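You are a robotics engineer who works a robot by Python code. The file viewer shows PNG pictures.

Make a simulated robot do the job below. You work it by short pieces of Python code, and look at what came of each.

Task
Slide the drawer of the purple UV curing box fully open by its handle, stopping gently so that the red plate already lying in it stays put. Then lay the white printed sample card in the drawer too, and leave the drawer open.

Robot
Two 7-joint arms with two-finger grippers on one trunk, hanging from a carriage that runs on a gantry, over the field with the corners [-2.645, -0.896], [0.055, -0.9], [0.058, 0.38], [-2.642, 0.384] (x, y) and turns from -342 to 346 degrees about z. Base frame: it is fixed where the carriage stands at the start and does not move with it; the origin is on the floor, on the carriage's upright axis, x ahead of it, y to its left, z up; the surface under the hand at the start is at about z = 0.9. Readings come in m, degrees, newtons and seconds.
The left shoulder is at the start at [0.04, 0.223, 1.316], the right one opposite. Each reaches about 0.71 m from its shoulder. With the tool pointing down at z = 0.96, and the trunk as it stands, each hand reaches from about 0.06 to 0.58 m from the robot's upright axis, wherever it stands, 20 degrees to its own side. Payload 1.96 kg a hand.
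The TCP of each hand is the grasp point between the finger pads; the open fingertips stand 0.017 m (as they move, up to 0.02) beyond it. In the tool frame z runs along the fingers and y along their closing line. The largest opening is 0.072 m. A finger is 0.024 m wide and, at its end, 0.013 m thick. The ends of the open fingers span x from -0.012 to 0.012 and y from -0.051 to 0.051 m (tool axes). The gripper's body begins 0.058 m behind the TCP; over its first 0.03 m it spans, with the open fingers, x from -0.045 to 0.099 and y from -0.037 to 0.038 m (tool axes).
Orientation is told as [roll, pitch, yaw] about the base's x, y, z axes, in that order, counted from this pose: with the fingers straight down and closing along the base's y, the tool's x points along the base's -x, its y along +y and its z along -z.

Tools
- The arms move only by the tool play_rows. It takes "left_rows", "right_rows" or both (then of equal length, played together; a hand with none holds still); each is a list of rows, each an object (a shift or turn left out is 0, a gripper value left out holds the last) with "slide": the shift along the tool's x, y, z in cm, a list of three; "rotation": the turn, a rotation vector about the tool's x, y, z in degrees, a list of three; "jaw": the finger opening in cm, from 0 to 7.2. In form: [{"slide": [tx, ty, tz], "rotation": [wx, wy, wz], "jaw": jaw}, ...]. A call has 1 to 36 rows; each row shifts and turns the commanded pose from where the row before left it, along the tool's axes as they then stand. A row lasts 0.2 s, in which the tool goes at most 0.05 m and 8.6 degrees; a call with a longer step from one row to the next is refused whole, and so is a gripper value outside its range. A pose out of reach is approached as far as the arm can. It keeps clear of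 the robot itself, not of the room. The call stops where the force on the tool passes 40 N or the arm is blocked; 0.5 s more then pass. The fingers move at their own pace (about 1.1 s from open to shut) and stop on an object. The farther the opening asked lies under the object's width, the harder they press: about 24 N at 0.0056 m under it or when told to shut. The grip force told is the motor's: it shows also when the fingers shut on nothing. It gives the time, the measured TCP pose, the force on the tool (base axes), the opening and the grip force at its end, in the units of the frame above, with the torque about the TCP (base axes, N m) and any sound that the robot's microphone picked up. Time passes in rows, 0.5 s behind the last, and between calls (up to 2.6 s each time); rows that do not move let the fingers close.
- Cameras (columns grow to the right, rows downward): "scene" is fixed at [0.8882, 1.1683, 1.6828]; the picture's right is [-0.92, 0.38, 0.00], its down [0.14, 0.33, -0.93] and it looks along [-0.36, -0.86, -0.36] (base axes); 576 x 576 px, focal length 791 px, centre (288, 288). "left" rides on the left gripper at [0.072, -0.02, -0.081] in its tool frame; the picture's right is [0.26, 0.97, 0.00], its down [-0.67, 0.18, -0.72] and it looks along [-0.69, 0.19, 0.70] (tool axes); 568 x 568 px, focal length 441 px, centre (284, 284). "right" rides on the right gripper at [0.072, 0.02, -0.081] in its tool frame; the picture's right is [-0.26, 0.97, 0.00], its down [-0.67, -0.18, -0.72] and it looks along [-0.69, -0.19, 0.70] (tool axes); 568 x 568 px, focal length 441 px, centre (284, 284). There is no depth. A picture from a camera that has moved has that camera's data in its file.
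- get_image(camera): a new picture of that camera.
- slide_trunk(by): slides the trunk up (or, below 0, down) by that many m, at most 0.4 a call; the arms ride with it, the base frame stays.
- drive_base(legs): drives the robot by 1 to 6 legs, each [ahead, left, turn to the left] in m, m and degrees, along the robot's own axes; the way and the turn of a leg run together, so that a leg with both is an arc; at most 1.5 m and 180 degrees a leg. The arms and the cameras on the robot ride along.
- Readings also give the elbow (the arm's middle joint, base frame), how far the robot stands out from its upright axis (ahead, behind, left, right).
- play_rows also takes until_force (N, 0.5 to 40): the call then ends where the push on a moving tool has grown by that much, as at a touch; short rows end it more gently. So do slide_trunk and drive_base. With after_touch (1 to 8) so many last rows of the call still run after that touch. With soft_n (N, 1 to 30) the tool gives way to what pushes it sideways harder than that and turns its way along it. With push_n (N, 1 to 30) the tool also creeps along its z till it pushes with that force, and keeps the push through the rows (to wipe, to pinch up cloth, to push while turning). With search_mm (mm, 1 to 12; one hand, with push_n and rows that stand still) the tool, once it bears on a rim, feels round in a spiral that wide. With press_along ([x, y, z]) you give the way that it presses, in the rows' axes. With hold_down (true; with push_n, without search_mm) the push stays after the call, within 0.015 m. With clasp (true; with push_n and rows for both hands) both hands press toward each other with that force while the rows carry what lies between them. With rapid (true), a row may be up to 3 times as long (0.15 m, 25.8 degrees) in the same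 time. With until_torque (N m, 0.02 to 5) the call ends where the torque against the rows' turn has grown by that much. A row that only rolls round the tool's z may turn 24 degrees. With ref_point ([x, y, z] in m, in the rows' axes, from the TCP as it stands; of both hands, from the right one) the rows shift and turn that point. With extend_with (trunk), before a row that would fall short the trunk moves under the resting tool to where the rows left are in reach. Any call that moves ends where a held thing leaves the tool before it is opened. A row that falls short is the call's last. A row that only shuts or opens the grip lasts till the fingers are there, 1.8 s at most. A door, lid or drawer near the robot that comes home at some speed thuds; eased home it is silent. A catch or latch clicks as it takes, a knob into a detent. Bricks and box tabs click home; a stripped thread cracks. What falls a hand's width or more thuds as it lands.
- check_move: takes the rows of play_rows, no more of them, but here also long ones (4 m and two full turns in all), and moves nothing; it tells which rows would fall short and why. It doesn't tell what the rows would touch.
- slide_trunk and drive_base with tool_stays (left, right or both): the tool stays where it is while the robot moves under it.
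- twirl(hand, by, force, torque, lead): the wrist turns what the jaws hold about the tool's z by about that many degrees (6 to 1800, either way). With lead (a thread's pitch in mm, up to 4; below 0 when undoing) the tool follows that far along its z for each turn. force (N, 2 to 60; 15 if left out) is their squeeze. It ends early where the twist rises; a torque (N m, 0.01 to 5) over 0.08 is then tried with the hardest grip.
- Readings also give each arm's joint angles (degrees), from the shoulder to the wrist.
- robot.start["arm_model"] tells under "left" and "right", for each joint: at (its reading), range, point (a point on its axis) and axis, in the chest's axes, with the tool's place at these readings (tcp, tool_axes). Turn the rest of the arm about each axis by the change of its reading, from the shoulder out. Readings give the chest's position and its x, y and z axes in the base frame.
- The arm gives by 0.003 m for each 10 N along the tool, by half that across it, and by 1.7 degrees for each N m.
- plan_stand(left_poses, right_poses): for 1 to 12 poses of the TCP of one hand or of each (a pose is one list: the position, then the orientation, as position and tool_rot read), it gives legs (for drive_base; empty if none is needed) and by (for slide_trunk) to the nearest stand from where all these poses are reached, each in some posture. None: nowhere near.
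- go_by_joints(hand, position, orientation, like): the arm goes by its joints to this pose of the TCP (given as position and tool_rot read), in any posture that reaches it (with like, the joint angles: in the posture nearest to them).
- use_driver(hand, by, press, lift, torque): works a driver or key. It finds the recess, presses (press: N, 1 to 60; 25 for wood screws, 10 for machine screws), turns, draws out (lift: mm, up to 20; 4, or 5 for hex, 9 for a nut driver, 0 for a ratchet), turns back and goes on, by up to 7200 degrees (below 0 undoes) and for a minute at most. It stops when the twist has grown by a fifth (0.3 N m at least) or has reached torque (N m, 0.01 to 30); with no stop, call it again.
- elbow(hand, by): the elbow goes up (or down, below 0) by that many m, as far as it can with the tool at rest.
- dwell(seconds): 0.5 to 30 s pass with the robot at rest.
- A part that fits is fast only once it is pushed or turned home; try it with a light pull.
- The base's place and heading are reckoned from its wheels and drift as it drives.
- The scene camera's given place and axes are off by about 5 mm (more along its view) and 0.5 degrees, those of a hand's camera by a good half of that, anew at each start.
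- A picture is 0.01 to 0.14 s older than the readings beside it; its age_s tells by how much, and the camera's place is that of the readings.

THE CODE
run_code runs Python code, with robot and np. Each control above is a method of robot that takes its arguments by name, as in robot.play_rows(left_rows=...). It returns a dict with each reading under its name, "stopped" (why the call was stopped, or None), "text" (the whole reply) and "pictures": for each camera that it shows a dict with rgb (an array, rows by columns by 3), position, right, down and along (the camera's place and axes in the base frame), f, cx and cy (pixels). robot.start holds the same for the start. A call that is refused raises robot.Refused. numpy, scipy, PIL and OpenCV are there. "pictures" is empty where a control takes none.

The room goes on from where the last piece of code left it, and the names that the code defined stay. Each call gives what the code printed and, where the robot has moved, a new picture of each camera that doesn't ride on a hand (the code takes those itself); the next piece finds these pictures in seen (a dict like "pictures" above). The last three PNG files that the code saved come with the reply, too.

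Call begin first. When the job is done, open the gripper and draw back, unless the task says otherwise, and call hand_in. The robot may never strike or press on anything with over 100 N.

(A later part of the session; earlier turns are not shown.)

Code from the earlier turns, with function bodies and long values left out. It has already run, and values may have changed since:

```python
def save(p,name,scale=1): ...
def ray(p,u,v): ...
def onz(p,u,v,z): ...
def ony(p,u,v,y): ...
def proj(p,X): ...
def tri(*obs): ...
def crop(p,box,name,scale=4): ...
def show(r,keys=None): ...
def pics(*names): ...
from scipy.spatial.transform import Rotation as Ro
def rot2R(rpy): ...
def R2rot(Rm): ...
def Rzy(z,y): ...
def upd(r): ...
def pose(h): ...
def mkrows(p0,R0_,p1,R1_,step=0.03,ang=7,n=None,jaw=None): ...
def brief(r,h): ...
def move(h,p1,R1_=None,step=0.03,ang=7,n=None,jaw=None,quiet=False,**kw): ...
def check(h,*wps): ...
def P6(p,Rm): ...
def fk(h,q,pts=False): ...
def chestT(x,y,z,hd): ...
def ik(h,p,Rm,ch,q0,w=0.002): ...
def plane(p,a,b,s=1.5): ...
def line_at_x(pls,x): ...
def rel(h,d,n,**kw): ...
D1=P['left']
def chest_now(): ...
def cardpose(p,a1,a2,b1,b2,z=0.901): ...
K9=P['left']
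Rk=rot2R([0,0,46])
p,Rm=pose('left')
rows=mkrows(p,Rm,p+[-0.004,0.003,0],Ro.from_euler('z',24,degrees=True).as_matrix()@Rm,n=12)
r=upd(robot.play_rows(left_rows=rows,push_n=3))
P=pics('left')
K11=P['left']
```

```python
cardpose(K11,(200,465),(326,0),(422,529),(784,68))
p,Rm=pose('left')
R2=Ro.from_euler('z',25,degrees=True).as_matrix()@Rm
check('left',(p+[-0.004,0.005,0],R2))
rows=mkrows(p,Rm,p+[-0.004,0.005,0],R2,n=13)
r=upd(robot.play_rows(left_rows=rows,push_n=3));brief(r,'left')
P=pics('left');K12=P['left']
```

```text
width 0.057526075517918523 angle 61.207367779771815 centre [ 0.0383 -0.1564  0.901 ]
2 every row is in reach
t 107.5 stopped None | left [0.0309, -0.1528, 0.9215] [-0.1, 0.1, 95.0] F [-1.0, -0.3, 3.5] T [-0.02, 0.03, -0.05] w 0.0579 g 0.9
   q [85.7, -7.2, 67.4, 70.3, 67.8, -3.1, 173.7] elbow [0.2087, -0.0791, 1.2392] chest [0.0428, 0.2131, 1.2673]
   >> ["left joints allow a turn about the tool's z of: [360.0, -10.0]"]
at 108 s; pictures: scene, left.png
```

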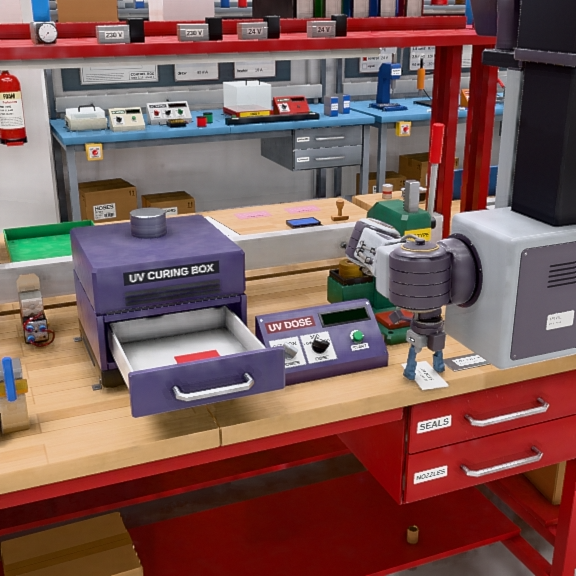

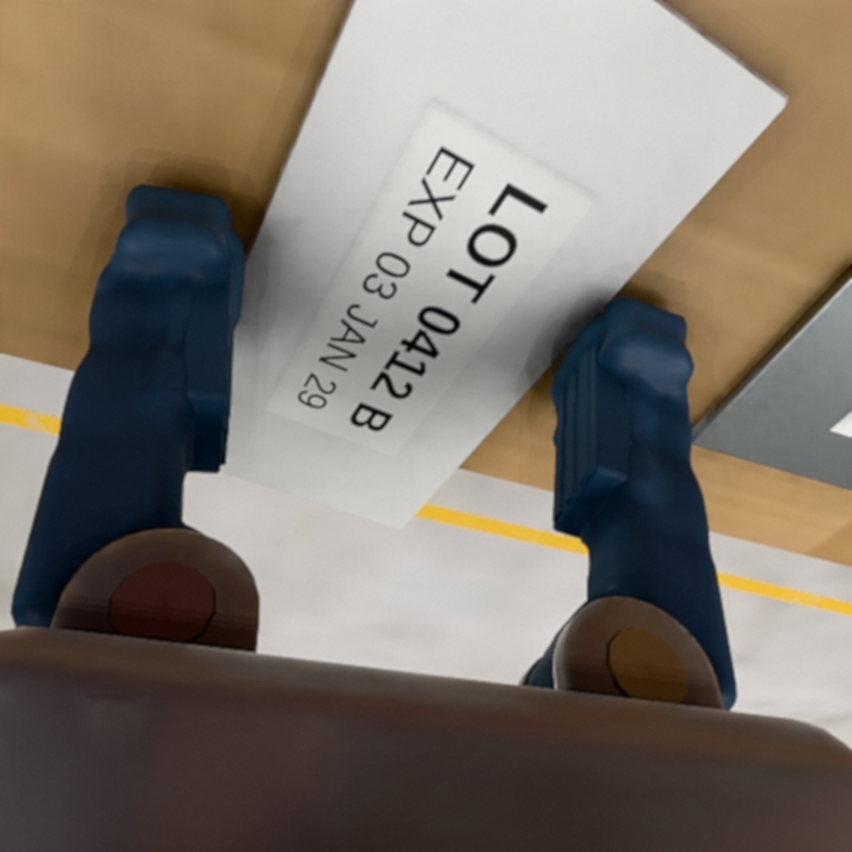

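```python
r=upd(robot.play_rows(left_rows=[{'jaw':6.8},{}]))
r=rel('left',[0,0,0.012],4)
p,Rm=pose('left')
r=move('left',[0.033,-0.14,0.99],rot2R([0,0,85]),step=0.015)
r=move('left',[0.036,-0.12,0.99],rot2R([0,0,0]))
r=move('left',[0.040,-0.10,0.99],rot2R([0,0,-99]))
P=pics('left');K13=P['left']
```

```text
t 109.8 stopped None | left [0.0317, -0.1512, 0.9317] [0.0, 0.2, 95.3] F [-0.3, 0.5, 0.1] T [0.03, 0.0, 0.02] w 0.0679 g 0.0
   q [86.1, -6.5, 70.0, 71.2, 70.2, -2.4, 173.6] elbow [0.2121, -0.08, 1.2414] chest [0.0429, 0.2132, 1.2673]
   >> ["left joints allow a turn about the tool's z of: [360.0, 0.0]"]
t 111.1 stopped None | left [0.0327, -0.1409, 0.9884] [0.2, 0.0, 84.9] F [-0.1, 0.5, 0.9] T [-0.02, 0.02, 0.0] w 0.0679 g 0.0
   q [94.5, -3.1, 74.3, 82.4, 74.6, -6.6, 170.3] elbow [0.2254, -0.0813, 1.2822] chest [0.0429, 0.2133, 1.2672]
   >> ["left joints allow a turn about the tool's z of: [360.0, 0.0]"]
t 114.3 stopped None | left [0.0364, -0.122, 0.9917] [0.4, 0.1, 0.0] F [0.2, 0.5, -0.4] T [0.01, -0.02, -0.03] w 0.0679 g 0.1
   q [104.9, -4.6, 62.7, 92.4, 60.8, -14.0, 96.6] elbow [0.2214, -0.0756, 1.3185] chest [0.0429, 0.2132, 1.2673]
   >> ["left joints allow a turn about the tool's z of: [290.0, -80.0]"]
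t 117.8 stopped None | left [0.0398, -0.0999, 0.9903] [0.2, 0.0, -99.3] F [-0.4, 0.2, 0.4] T [0.02, -0.02, 0.02] w 0.0679 g 0.2
   q [117.8, -11.0, 49.3, 102.4, 40.3, -18.1, 11.6] elbow [0.1958, -0.0575, 1.3695] chest [0.0429, 0.2132, 1.2673]
   >> ["left joints allow a turn about the tool's z of: [110.0, -170.0]"]
at 118 s; pictures: scene, left.png
```

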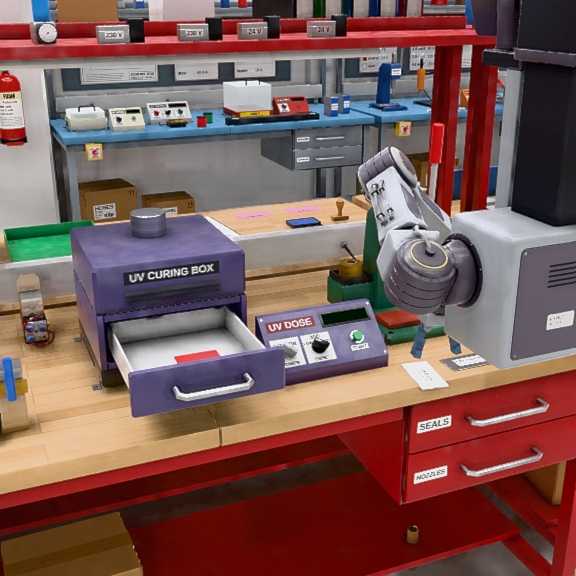

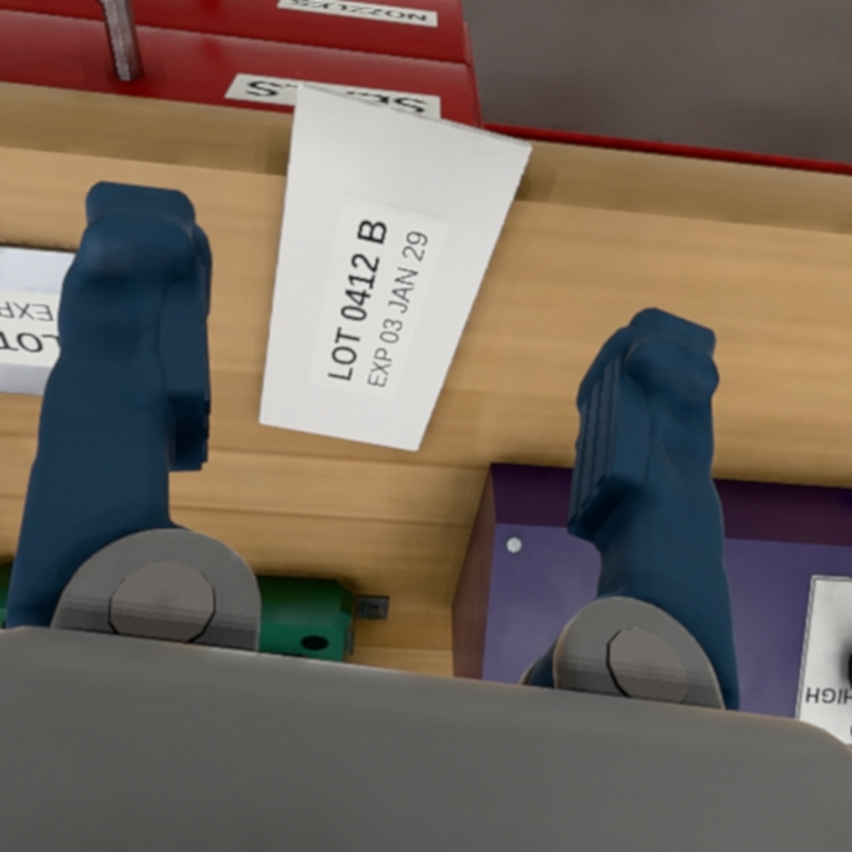

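```python
def cardc(p,uvs,z=0.901):
    Q=np.array([onz(p,u/1.5,v/1.5,z) for u,v in uvs]);c=Q.mean(0)
    d=(Q[0]+Q[1]-Q[2]-Q[3])/2
    print(Q,'\nsides',[round(np.linalg.norm(Q[i]-Q[(i+1)%4]),4) for i in range(4)],'centre',c,'angle',np.degrees(np.arctan2(d[1],d[0])));return c,d/np.linalg.norm(d)
cc,cd=cardc(K13,[(299,84),(532,146),(417,451),(260,423)])
print('edge',[onz(K13,u/1.5,v/1.5,.9) for u,v in((0,149),(280,175),(530,201),(850,233))])
```

```text
[[ 0.008  -0.0838  0.901 ]
 [ 0.0675 -0.0929  0.901 ]
 [ 0.0487 -0.2133  0.901 ]
 [-0.0105 -0.2036  0.901 ]] 
sides [np.float64(0.0602), np.float64(0.1219), np.float64(0.06), np.float64(0.1212)] centre [ 0.0284 -0.1484  0.901 ] angle 81.15041356957416
edge [array([-0.0703, -0.1079,  0.9   ]), array([ 0.002 , -0.1077,  0.9   ]), array([ 0.0705, -0.1083,  0.9   ]), array([ 0.1645, -0.1088,  0.9   ])]
at 118 s; pictures: none, as the robot has not moved
```

```python
Rg=rot2R([0,0,-98.8])
pp=cc-cd*0.015
r=move('left',[pp[0],pp[1],0.935],Rg,step=0.015,jaw=3.0)
r=rel('left',[0,0,-0.018],15,until_force=2.5)
P=pics('left');K14=P['left']
```

```text
t 119.5 stopped None | left [0.0258, -0.1625, 0.9368] [0.1, 0.0, -99.0] F [0.1, -0.7, 0.3] T [-0.01, 0.0, 0.0] w 0.03 g 0.0
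   q [105.1, -18.5, 38.6, 77.1, 36.5, -25.0, 1.9] elbow [0.1683, -0.0631, 1.3094] chest [0.0429, 0.2132, 1.2673]
   >> ["left joints allow a turn about the tool's z of: [180.0, -200.0]"]
t 122.5 stopped stopped in row 13 (left hand): the force on the tool changed by as much as was asked; the commanded pose now lies on the row's line, as far along as the tool got | left [0.0276, -0.1631, 0.9224] [0.0, -0.1, -99.0] F [0.6, -0.1, 0.4] T [-0.04, 0.02, 0.04] w 0.03 g 0.0
   q [102.6, -19.3, 37.2, 75.1, 35.9, -24.2, 1.6] elbow [0.1662, -0.0637, 1.3003] chest [0.0429, 0.2132, 1.2672]
   >> ["left joints allow a turn about the tool's z of: [180.0, -200.0]", "stopped in row 13 (left hand): the force on the tool changed by as much as was asked; the commanded pose now lies on the row's line, as far along as the tool got"]
at 123 s; pictures: scene, left.png
```

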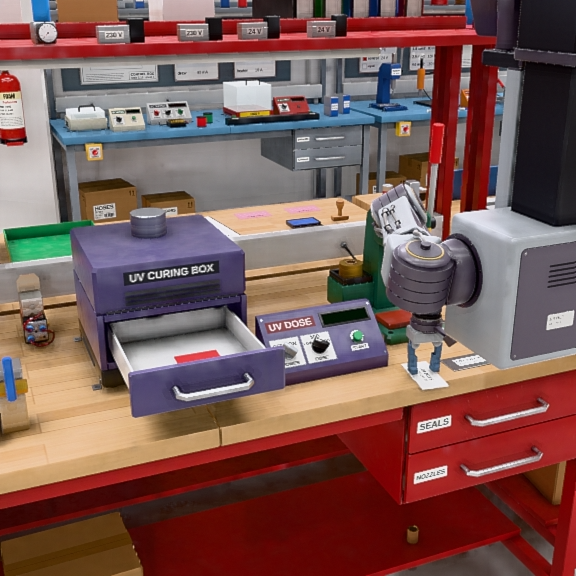

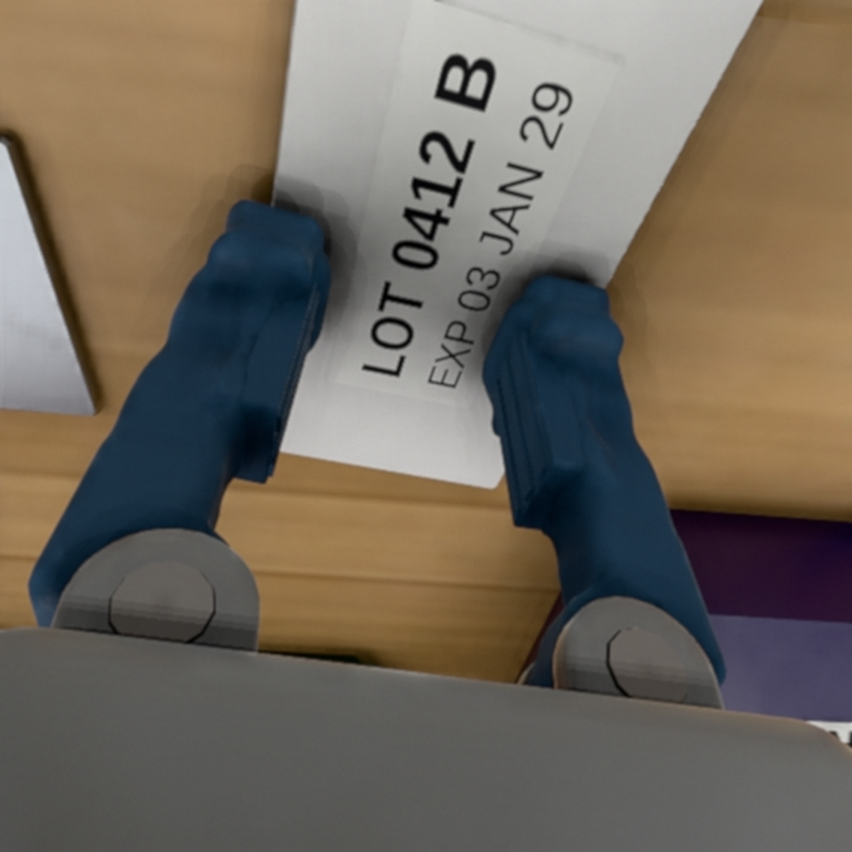

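```python
p,Rm=pose('left')
rows=[{},{},{},{}]+mkrows(p,Rm,p+[0.002,0.024,0],Ro.from_euler('z',4,degrees=True).as_matrix()@Rm,n=12)
r=upd(robot.play_rows(left_rows=rows,push_n=3));brief(r,'left')
P=pics('left');save(P['left'],'a.png',1.5)
r=rel('left',[0,0,0.012],5)
r=move('left',[0.038,-0.075,0.985],Rg,step=0.015,jaw=7.2)
P=pics('left');K15=P['left']
```

```text
t 126.1 stopped None | left [0.0296, -0.1386, 0.9226] [0.1, -0.3, -94.6] F [0.5, 0.2, 3.2] T [-0.04, -0.01, -0.01] w 0.03 g 0.0
   q [103.9, -17.4, 40.2, 82.7, 37.3, -18.8, 8.1] elbow [0.171, -0.0669, 1.306] chest [0.0429, 0.213, 1.2673]
   >> ["left joints allow a turn about the tool's z of: [190.0, -190.0]"]
t 127.7 stopped None | left [0.0305, -0.1379, 0.9331] [0.1, -0.2, -94.6] F [0.5, -0.4, 0.1] T [-0.01, -0.01, -0.04] w 0.03 g 0.1
   q [104.2, -15.0, 44.2, 84.1, 41.7, -18.0, 6.2] elbow [0.179, -0.0695, 1.3074] chest [0.0438, 0.2128, 1.2675]
   >> ["left joints allow a turn about the tool's z of: [190.0, -190.0]"]
t 129.4 stopped None | left [0.0382, -0.0766, 0.9863] [0.1, 0.1, -98.8] F [0.0, 0.2, -0.1] T [-0.01, 0.01, -0.02] w 0.0718 g 0.0
   q [115.6, -9.9, 53.5, 106.2, 44.7, -14.1, 14.2] elbow [0.1996, -0.0589, 1.36] chest [0.0438, 0.2128, 1.2675]
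   >> ["left joints allow a turn about the tool's z of: [130.0, -170.0]"]
at 129 s; pictures: scene, a.png, left.png
```

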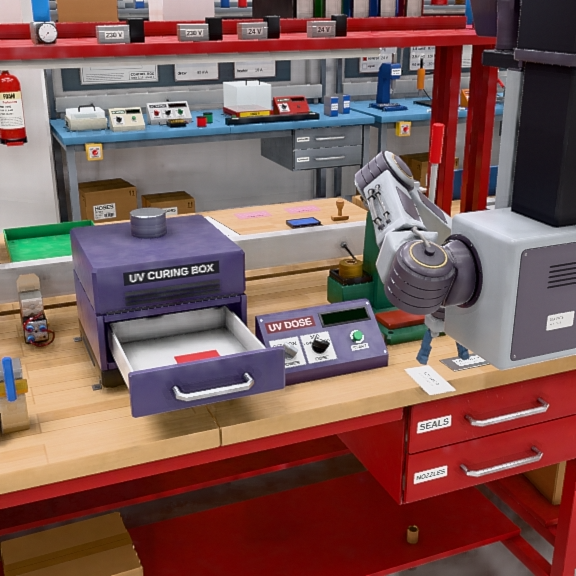

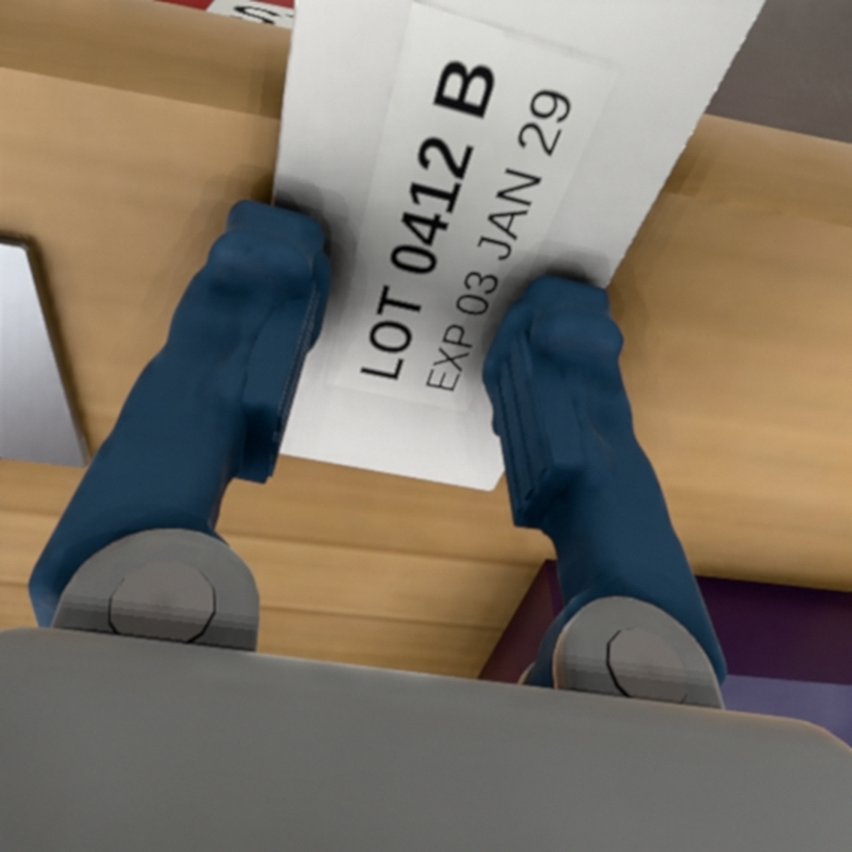

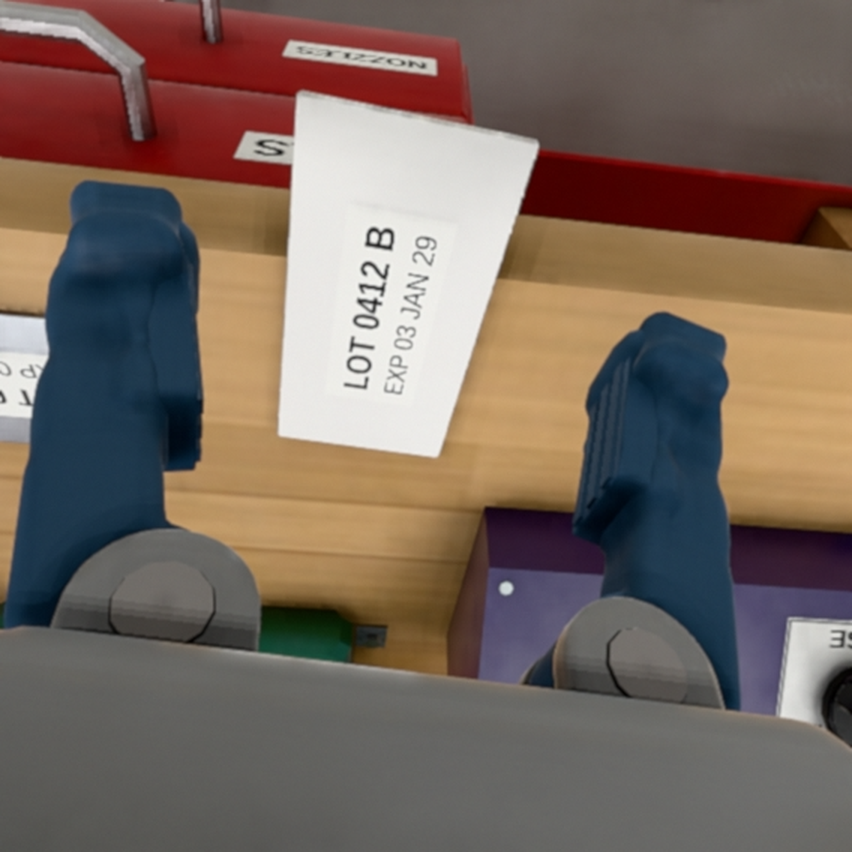

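```python
cc,cd=cardc(K15,[(298,94),(539,145),(438,457),(278,436)],0.9015)
print('edge',[onz(K15,u/1.5,v/1.5,.9) for u,v in((0,228),(285,256),(497,279),(850,314))])
ang=np.degrees(np.arctan2(cd[1],cd[0]))
Rg=rot2R([0,0,ang-180]);gp=cc+cd*0.041;print(gp)
r=move('left',[gp[0],gp[1],0.928],Rg,step=0.008,until_force=3)
P=pics('left');K16=P['left']
```

```text
[[ 0.0076 -0.0628  0.9015]
 [ 0.0675 -0.0684  0.9015]
 [ 0.0568 -0.1884  0.9015]
 [-0.0029 -0.1831  0.9015]] 
sides [np.float64(0.0602), np.float64(0.1204), np.float64(0.0599), np.float64(0.1208)] centre [ 0.0322 -0.1257  0.9015] angle 84.96133074271987
edge [array([-0.0759, -0.1079,  0.9   ]), array([ 0.0024, -0.1083,  0.9   ]), array([ 0.0646, -0.1093,  0.9   ]), array([ 0.1763, -0.1099,  0.9   ])]
[ 0.0358 -0.0848  0.9015]
t 132.4 stopped None | left [0.0337, -0.0847, 0.9275] [-0.3, 0.2, -95.2] F [-0.6, -0.7, 0.2] T [0.03, -0.01, 0.0] w 0.0718 g 0.1
   q [105.3, -14.1, 46.8, 97.3, 41.7, -9.5, 14.1] elbow [0.1846, -0.0696, 1.3136] chest [0.0438, 0.2128, 1.2675]
   >> ["left joints allow a turn about the tool's z of: [190.0, -180.0]"]
at 132 s; pictures: scene, left.png
```

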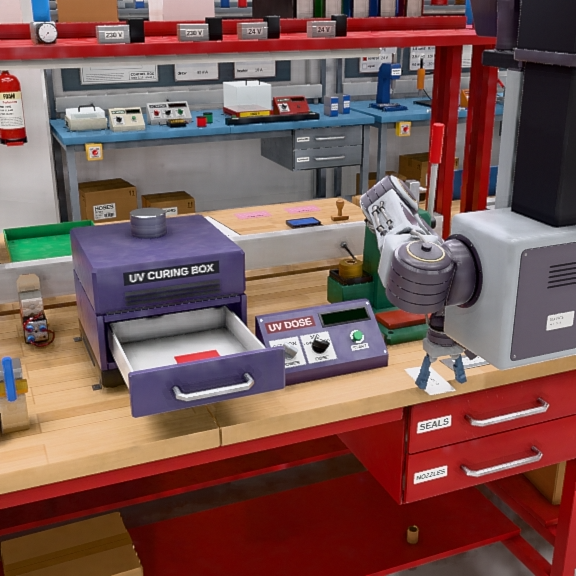

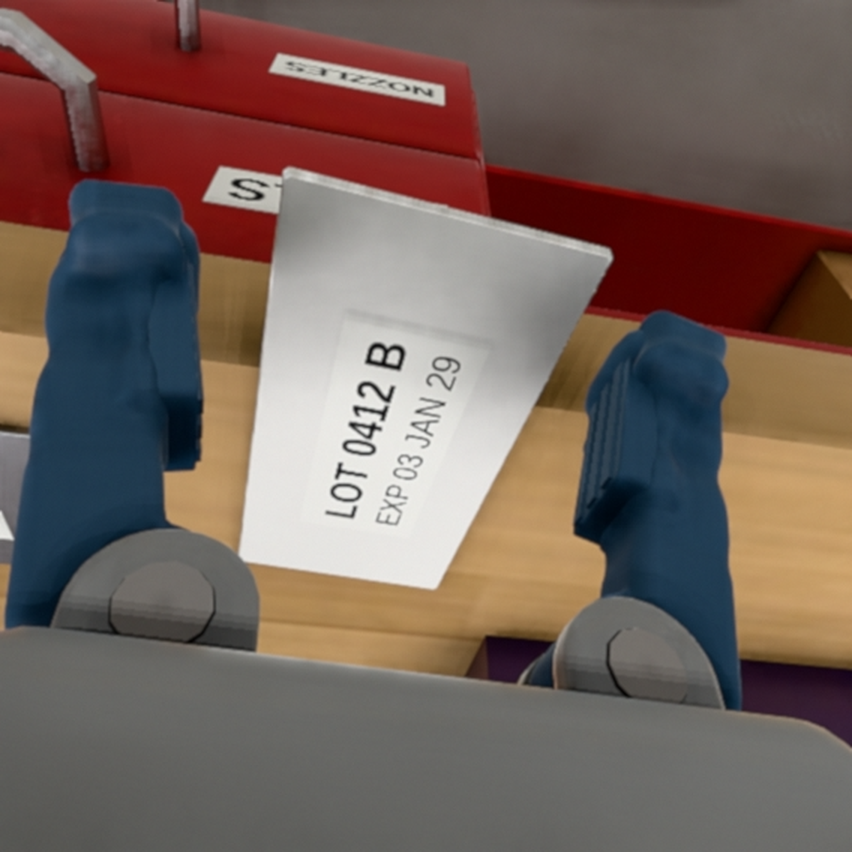

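```python
def totool(p,X,ps):
    return ps[1].T@(np.array(X)-ps[0])
ps=pose('left')
cc2,cd2=cardc(K16,[(284,177),(612,259),(436,589),(240,560)],0.902)
print('card in tool',totool(K16,cc2+cd2*0.041,ps))
def ontooly(p,u,v,y,ps):
    o,d=ray(p,u/1.5,v/1.5);o=ps[1].T@(o-ps[0]);d=ps[1].T@d;return o+d*(y-o[1])/d[1]
for uv in((620,474),(576,533),(632,362),(588,405),(640,332),(660,312)): print(uv,ontooly(K16,*uv,0.036,ps))
crop(K16,(360,190,510,380),'c2.png',5)
```

```text
[[ 0.0064 -0.0638  0.902 ]
 [ 0.0664 -0.069   0.902 ]
 [ 0.0559 -0.189   0.902 ]
 [-0.0036 -0.1834  0.902 ]] 
sides [np.float64(0.0602), np.float64(0.1204), np.float64(0.0598), np.float64(0.12)] centre [ 0.0313 -0.1263  0.902 ] angle 85.081030508115
card in tool [-0.0007  0.0013  0.0255]
(620, 474) [-0.0023  0.036  -0.0083]
(576, 533) [-0.0204  0.036  -0.0083]
(632, 362) [0.0094 0.036  0.008 ]
(588, 405) [-0.0066  0.036   0.0131]
(640, 332) [0.0138 0.036  0.0112]
(660, 312) [0.0197 0.036  0.0091]
at 132 s; pictures: c2.png
```

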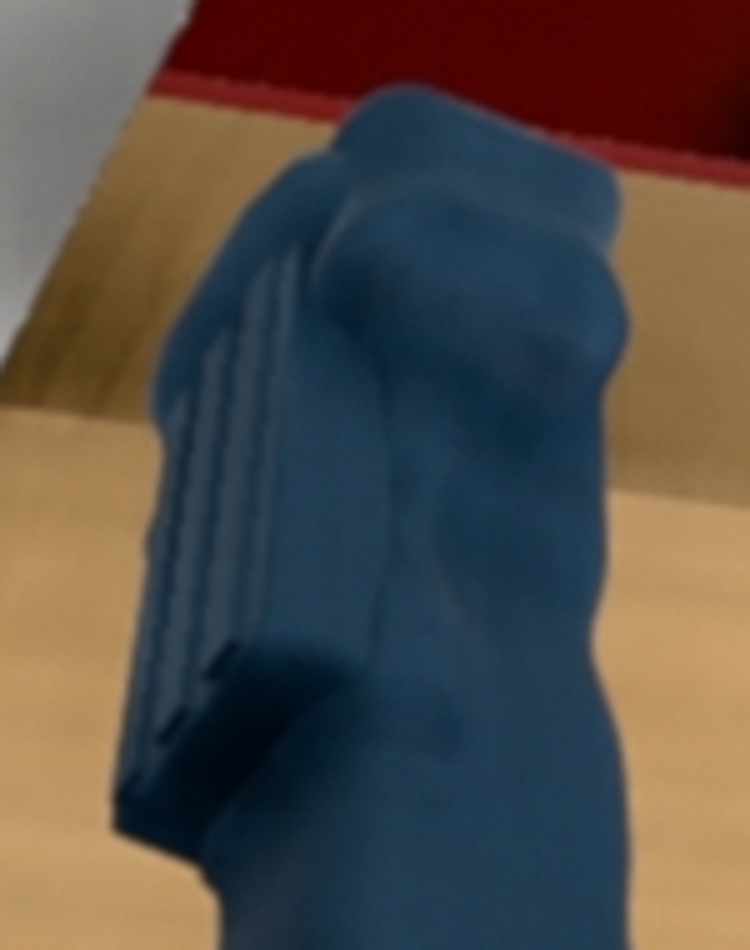

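```python
r=upd(robot.play_rows(left_rows=[{'slide':[0,0.22,0]}]))
r=rel('left',[0,0,-0.0205],10,until_force=2.5)
P=pics('left');K17=P['left']
```

```text
t 135.5 stopped None | left [0.0365, -0.0859, 0.9077] [-0.2, 0.1, -95.1] F [-0.9, -0.5, -0.4] T [0.01, -0.02, 0.01] w 0.0718 g 0.0
   q [102.0, -14.8, 44.2, 94.8, 40.3, -8.1, 12.9] elbow [0.1807, -0.0692, 1.2982] chest [0.0438, 0.2128, 1.2675]
   >> ["left joints allow a turn about the tool's z of: [190.0, -180.0]"]
at 135 s; pictures: scene, left.png
```

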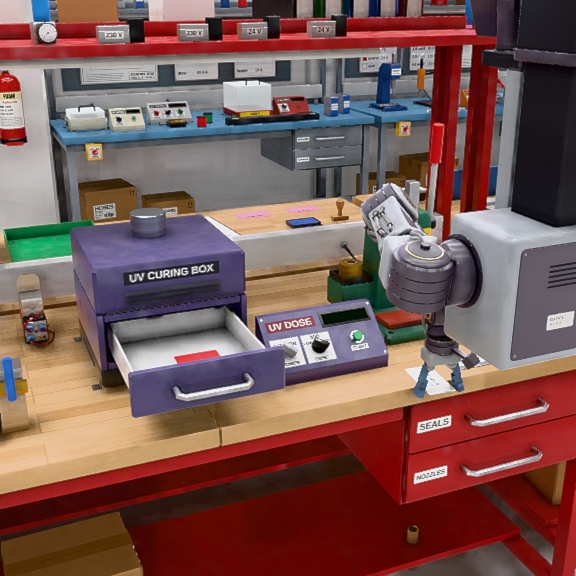

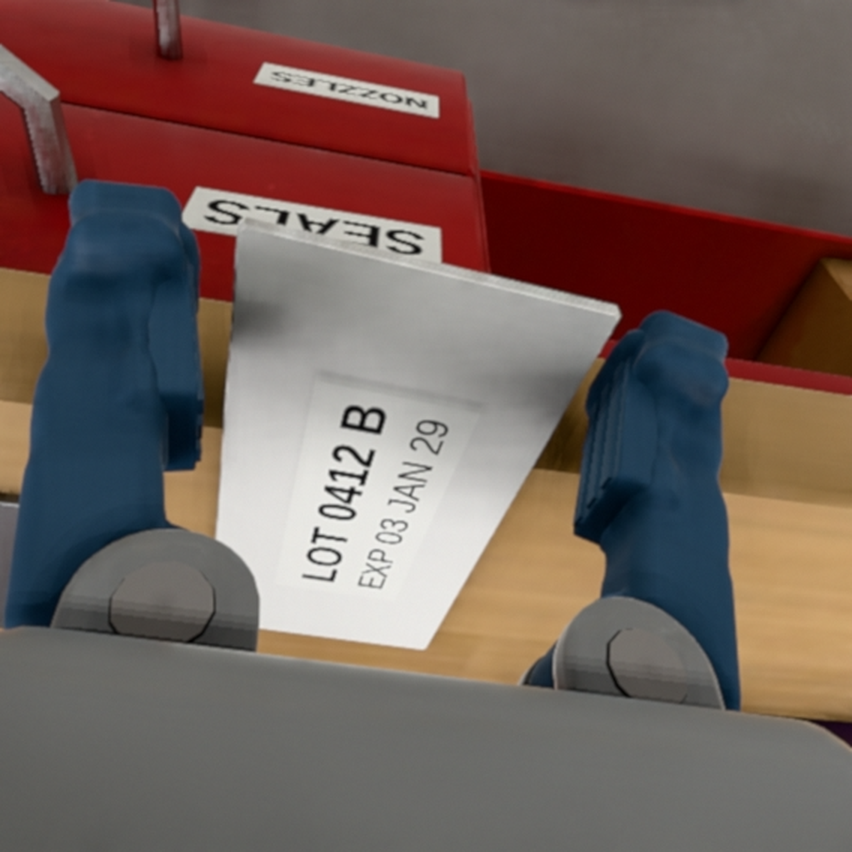

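```python
r=upd(robot.play_rows(left_rows=[{'jaw':6.3},{},{},{}]));brief(r,'left')
r=upd(robot.play_rows(left_rows=[{'jaw':5.75},{},{},{}]));brief(r,'left')
P=pics('left');K18=P['left']
```

```text
t 136.6 stopped None | left [0.0365, -0.0859, 0.9076] [-0.2, 0.1, -95.1] F [-0.6, 0.0, 0.0] T [-0.01, 0.01, 0.01] w 0.0629 g 0.1
   q [102.0, -14.8, 44.1, 94.8, 40.3, -8.0, 12.9] elbow [0.1807, -0.0692, 1.2982] chest [0.0438, 0.2128, 1.2675]
   >> ["left joints allow a turn about the tool's z of: [190.0, -180.0]"]
    left_mean force: [0.13, -0.2, -0.22]
t 137.8 stopped None | left [0.0365, -0.0859, 0.9076] [-0.2, 0.1, -95.1] F [0.2, 0.4, 0.4] T [0.02, -0.01, 0.01] w 0.0598 g 7.7
   q [102.0, -14.8, 44.1, 94.7, 40.3, -8.0, 12.8] elbow [0.1807, -0.0692, 1.2982] chest [0.0438, 0.2128, 1.2675]
   >> ["left joints allow a turn about the tool's z of: [190.0, -180.0]"]
    left_mean force: [0.26, -0.02, -0.02]
at 138 s; pictures: scene, left.png
```

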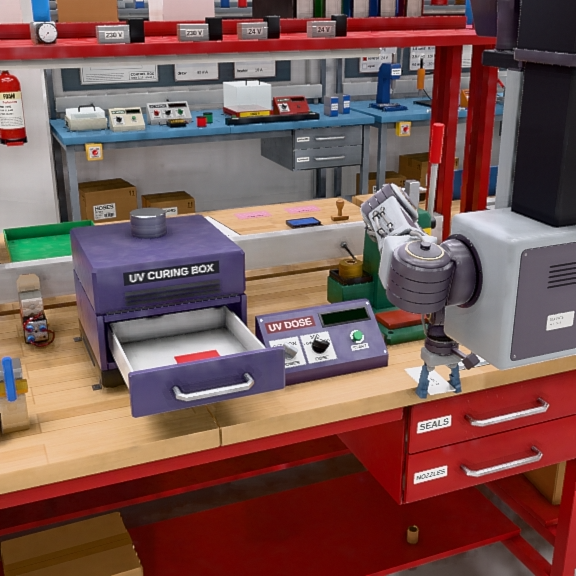

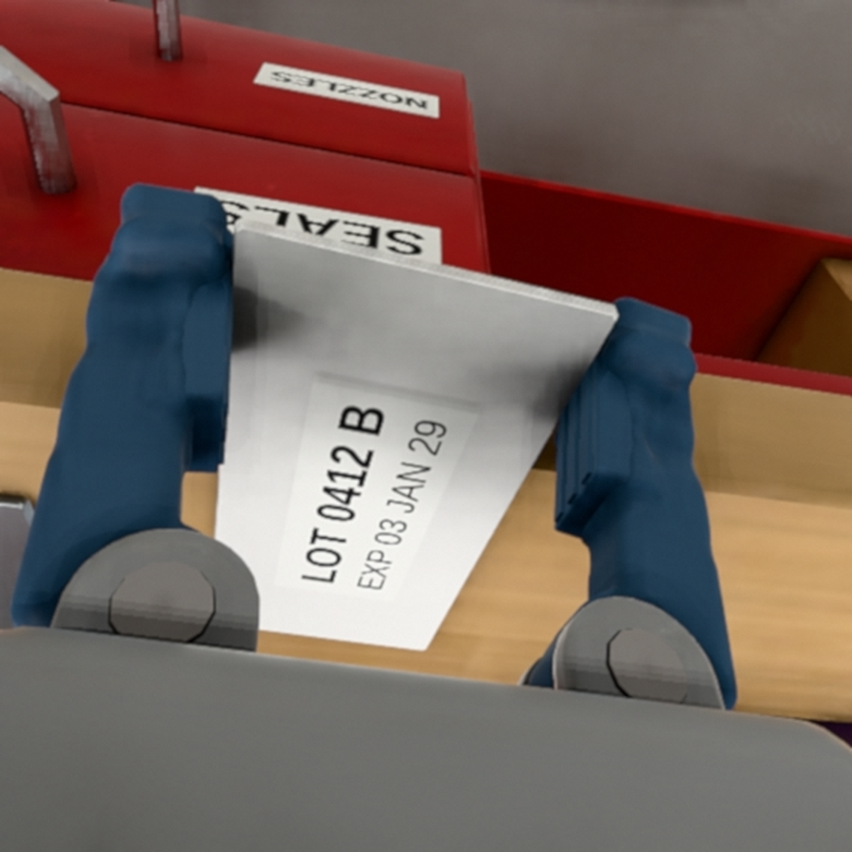

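```python
r=rel('left',[0,0,0.025],10)
r=upd(robot.dwell(seconds=1.5));brief(r,'left')
P=pics('left');K19=P['left']
```

```text
t 140.3 stopped None | left [0.0347, -0.0845, 0.9324] [-0.2, 0.1, -95.1] F [0.1, 0.0, 0.2] T [-0.02, 0.01, -0.02] w 0.0598 g 8.0
   q [106.2, -13.6, 46.9, 98.1, 41.5, -9.8, 14.3] elbow [0.1844, -0.07, 1.3194] chest [0.0438, 0.2128, 1.2675]
   >> ["left joints allow a turn about the tool's z of: [190.0, -170.0]"]
t 141.8 stopped None | left [0.0347, -0.0845, 0.9325] [-0.2, 0.1, -95.1] F [0.2, -0.2, 0.6] T [0.0, 0.0, 0.02] w 0.0598 g 7.8
   q [106.2, -13.6, 46.9, 98.1, 41.5, -9.8, 14.3] elbow [0.1844, -0.07, 1.3194] chest [0.0438, 0.2128, 1.2675]
    left_mean force: [0.16, 0.01, -0.19]
at 142 s; pictures: scene, left.png
```

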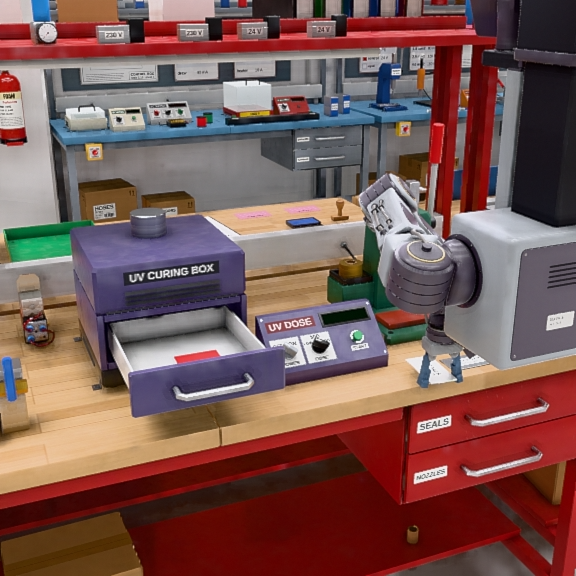

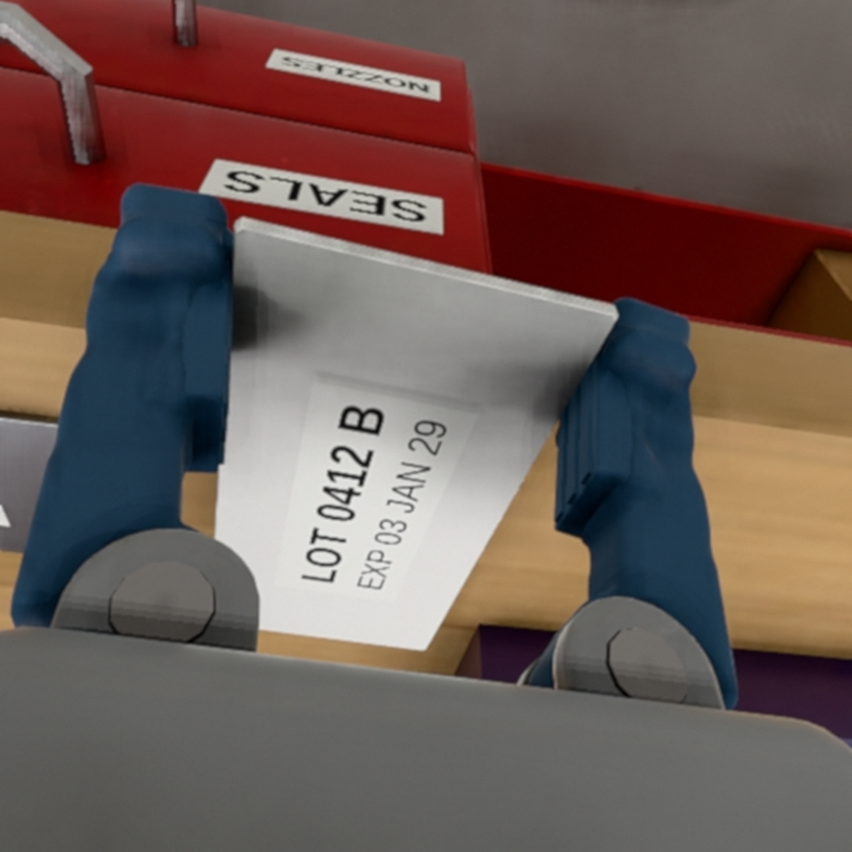

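```python
W=[([0.045,-0.135,1.03],rot2R([0,0,-90])),([0.09,-0.15,1.11],rot2R([0,0,-70])),([0.30,-0.17,1.115],rot2R([0,0,-25])),([0.48,-0.172,1.11],rot2R([0,0,0]))]
check('left',*W,([0.48,-0.172,0.995],rot2R([0,5,0])))
for p_,R_ in W[:2]:
    r=move('left',p_,R_,step=0.012,ang=3)
    if r['stopped']: break
P=pics('left')
```

```text
12 every row is in reach
t 144.2 stopped None | left [0.0444, -0.1329, 1.0311] [-0.1, -0.1, -89.9] F [-0.2, -0.4, -0.3] T [0.03, -0.05, 0.03] w 0.0598 g 8.3
   q [120.6, -6.7, 52.5, 97.1, 45.6, -25.5, 13.4] elbow [0.2137, -0.0532, 1.3848] chest [0.0438, 0.2128, 1.2675]
   >> ["left joints allow a turn about the tool's z of: [150.0, -170.0]"]
t 146.4 stopped None | left [0.0908, -0.1528, 1.1122] [-0.2, 0.1, -70.2] F [0.8, 0.5, 0.4] T [0.03, 0.0, -0.04] w 0.0598 g 7.9
   q [129.9, 4.9, 56.7, 100.2, 54.0, -34.2, 24.0] elbow [0.2669, -0.0347, 1.4244] chest [0.0435, 0.214, 1.2677]
   >> ["left joints allow a turn about the tool's z of: [220.0, -160.0]"]
at 146 s; pictures: scene, left.png
```

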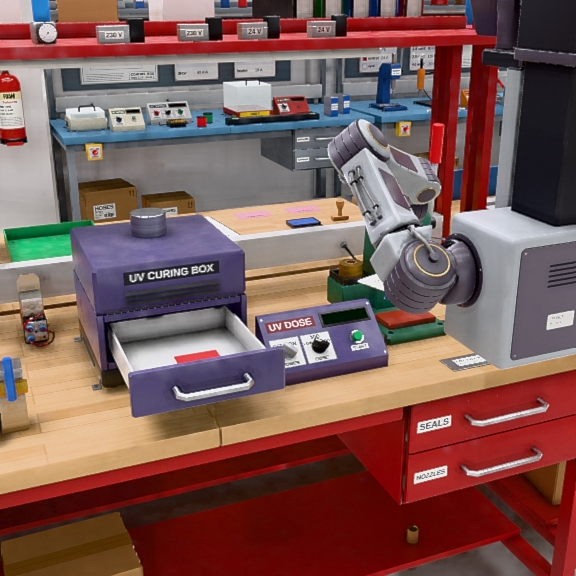

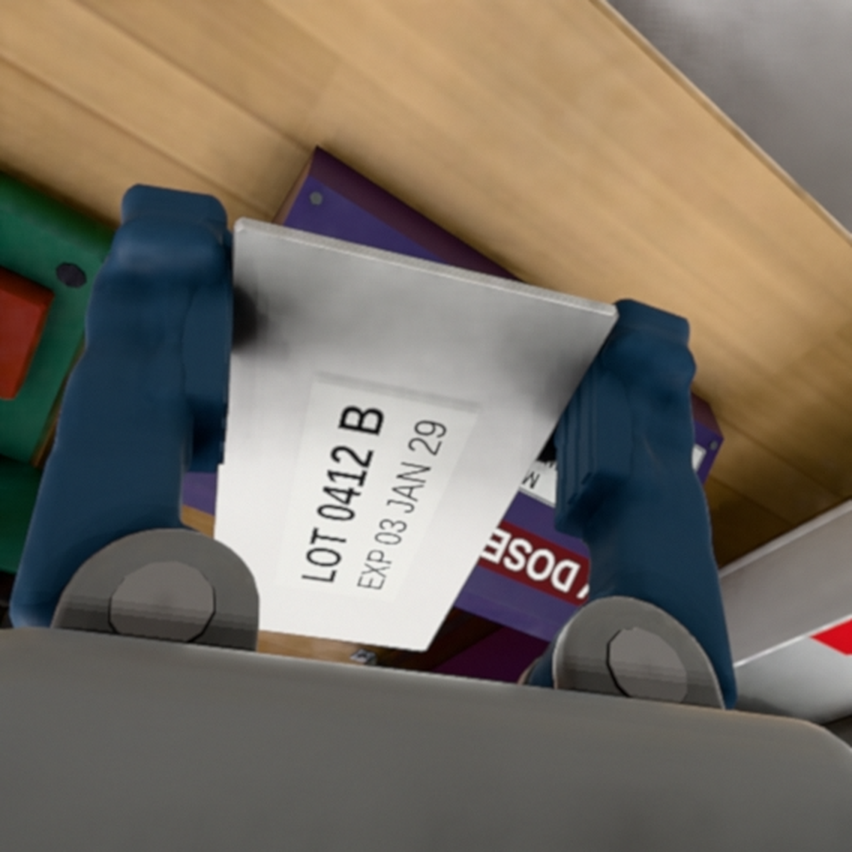

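```python
for p_,R_ in W[2:]:
    r=move('left',p_,R_,step=0.014,ang=3)
    if r['stopped']: break
P=pics('left');E1=P['left']
```

```text
t 150.0 stopped None | left [0.3019, -0.167, 1.112] [-0.1, -0.1, -25.2] F [-0.2, -0.5, 0.6] T [0.0, 0.04, -0.02] w 0.0598 g 7.8
   q [136.6, 37.4, 41.1, 107.3, 63.6, -28.7, 35.2] elbow [0.4107, 0.0125, 1.4125] chest [0.0435, 0.214, 1.2673]
   >> ["left joints allow a turn about the tool's z of: [220.0, -140.0]"]
t 153.2 stopped None | left [0.4795, -0.1743, 1.113] [0.3, -0.3, 0.2] F [-0.3, -0.2, -0.6] T [-0.02, 0.02, 0.02] w 0.0598 g 8.1
   q [139.7, 47.9, 22.7, 82.6, 68.7, -33.7, 21.9] elbow [0.4537, 0.0368, 1.3937] chest [0.0434, 0.2141, 1.2673]
   >> ["left joints allow a turn about the tool's z of: [270.0, -150.0]"]
at 153 s; pictures: scene, left.png
```

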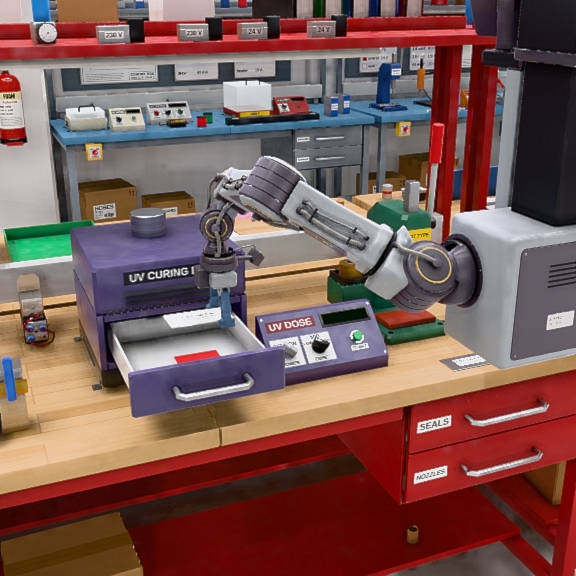

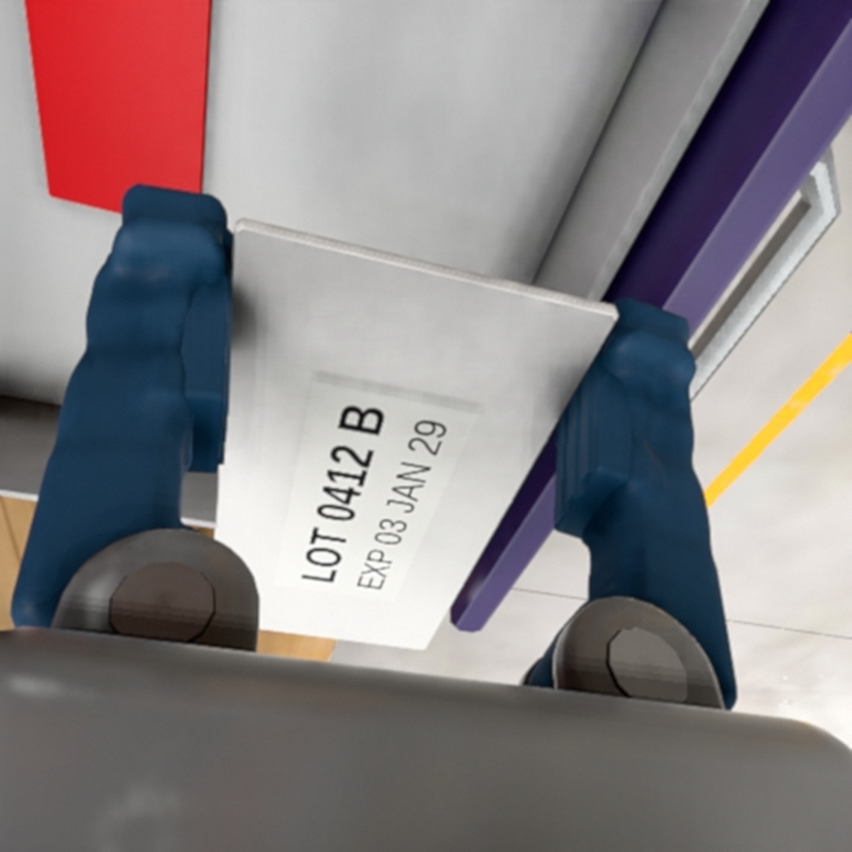

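```python
print('plate corner',tri((E1,50/1.5,194/1.5),(D1,322/1.5,274/1.5)))
for z in(0.975,0.98,0.985):
    print(z,'plate edge',onz(E1,211/1.5,0,z+.002),onz(E1,202/1.5,190/1.5,z+.002),'wall foot',onz(E1,663/1.5,0,z),onz(E1,535/1.5,280/1.5,z),'side foot',onz(E1,0,396/1.5,z))
print('front top',onz(E1,850/1.5,18/1.5,1.055),onz(E1,660/1.5,308/1.5,1.055),onz(E1,455/1.5,622/1.5,1.055))
```

```text
plate corner (array([ 0.5421, -0.2883,  0.9805]), [0.0006, 0.0006])
0.975 plate edge [ 0.4696 -0.2382  0.977 ] [ 0.5284 -0.239   0.977 ] wall foot [ 0.4362 -0.1141  0.975 ] [ 0.5334 -0.1138  0.975 ] side foot [ 0.6546 -0.3247  0.975 ]
0.98 plate edge [ 0.4681 -0.2372  0.982 ] [ 0.5255 -0.2379  0.982 ] wall foot [ 0.4354 -0.1159  0.98  ] [ 0.5304 -0.1156  0.98  ] side foot [ 0.6488 -0.3217  0.98  ]
0.985 plate edge [ 0.4666 -0.2362  0.987 ] [ 0.5227 -0.2369  0.987 ] wall foot [ 0.4347 -0.1177  0.985 ] [ 0.5275 -0.1175  0.985 ] side foot [ 0.6431 -0.3187  0.985 ]
front top [ 0.4181 -0.1085  1.055 ] [ 0.4857 -0.1091  1.055 ] [ 0.6588 -0.1104  1.055 ]
at 153 s; pictures: none, as the robot has not moved
```

```python
Rp=rot2R([0,6,0])
r=move('left',[0.492,-0.177,1.075],Rp,step=0.008,ang=1.5)
r=move('left',[0.492,-0.177,1.015],Rp,step=0.005,until_force=3)
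P=pics('left');E2=P['left']
```

```text
t 154.9 stopped None | left [0.4924, -0.1744, 1.075] [-0.3, 5.8, 0.3] F [-0.8, 0.3, 0.2] T [0.04, -0.02, -0.02] w 0.0598 g 8.0
   q [133.4, 51.7, 22.3, 77.6, 62.3, -36.5, 18.7] elbow [0.4679, 0.0371, 1.3651] chest [0.0435, 0.214, 1.2673]
   >> ["left joints allow a turn about the tool's z of: [270.0, -160.0]"]
t 158.2 stopped None | left [0.4909, -0.1785, 1.0142] [-0.1, 6.3, -0.4] F [0.2, 0.1, 0.1] T [0.0, -0.02, 0.0] w 0.0598 g 8.1
   q [122.1, 52.4, 24.4, 75.6, 53.1, -33.4, 21.3] elbow [0.4642, 0.0216, 1.3343] chest [0.0435, 0.2141, 1.2673]
   >> ["left joints allow a turn about the tool's z of: [280.0, -170.0]"]
at 158 s; pictures: scene, left.png
```

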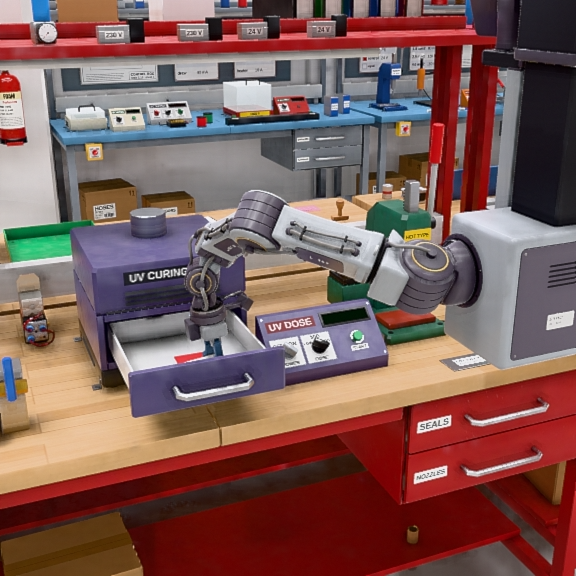

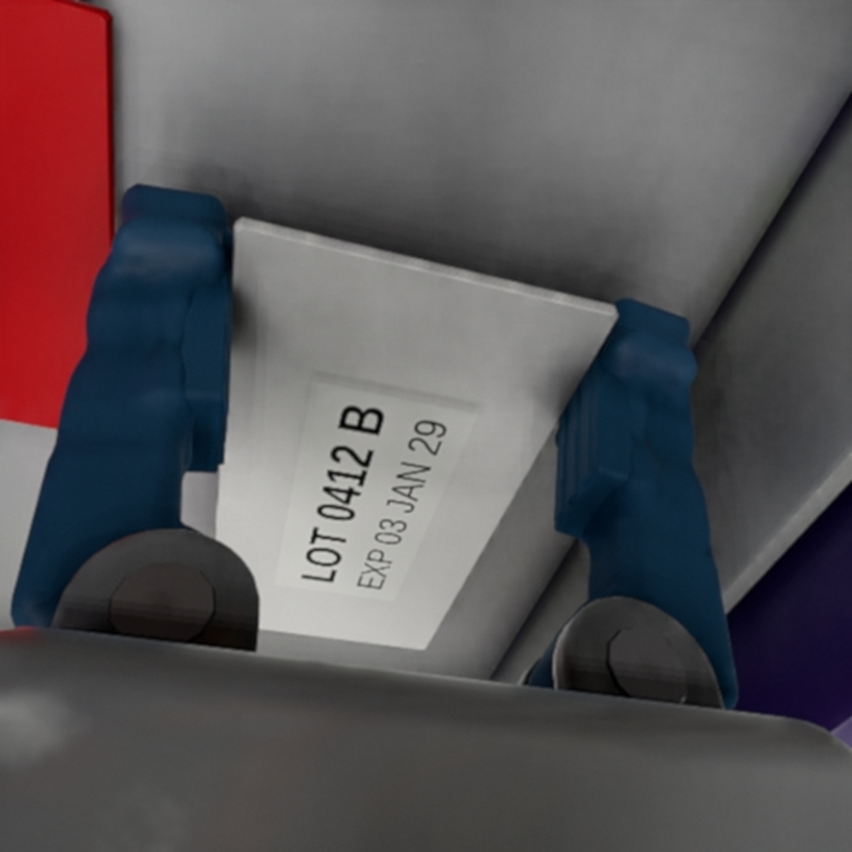

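```python
r=rel('left',[0,0.001,-0.022],22,until_force=2.5)
P=pics('left');E3=P['left']
```

```text
t 162.2 stopped stopped in row 18 (left hand): the force on the tool changed by as much as was asked; the commanded pose now lies on the row's line, as far along as the tool got | left [0.4892, -0.1784, 0.9983] [0.0, 6.3, -0.4] F [0.3, -0.2, -0.7] T [0.03, 0.03, -0.01] w 0.0598 g 8.3
   q [119.2, 52.3, 25.0, 75.2, 50.9, -32.5, 22.2] elbow [0.4666, 0.0172, 1.329] chest [0.0435, 0.214, 1.2672]
   >> ["left joints allow a turn about the tool's z of: [280.0, -170.0]", "stopped in row 18 (left hand): the force on the tool changed by as much as was asked; the commanded pose now lies on the row's line, as far along as the tool got"]
at 162 s; pictures: scene, left.png
```

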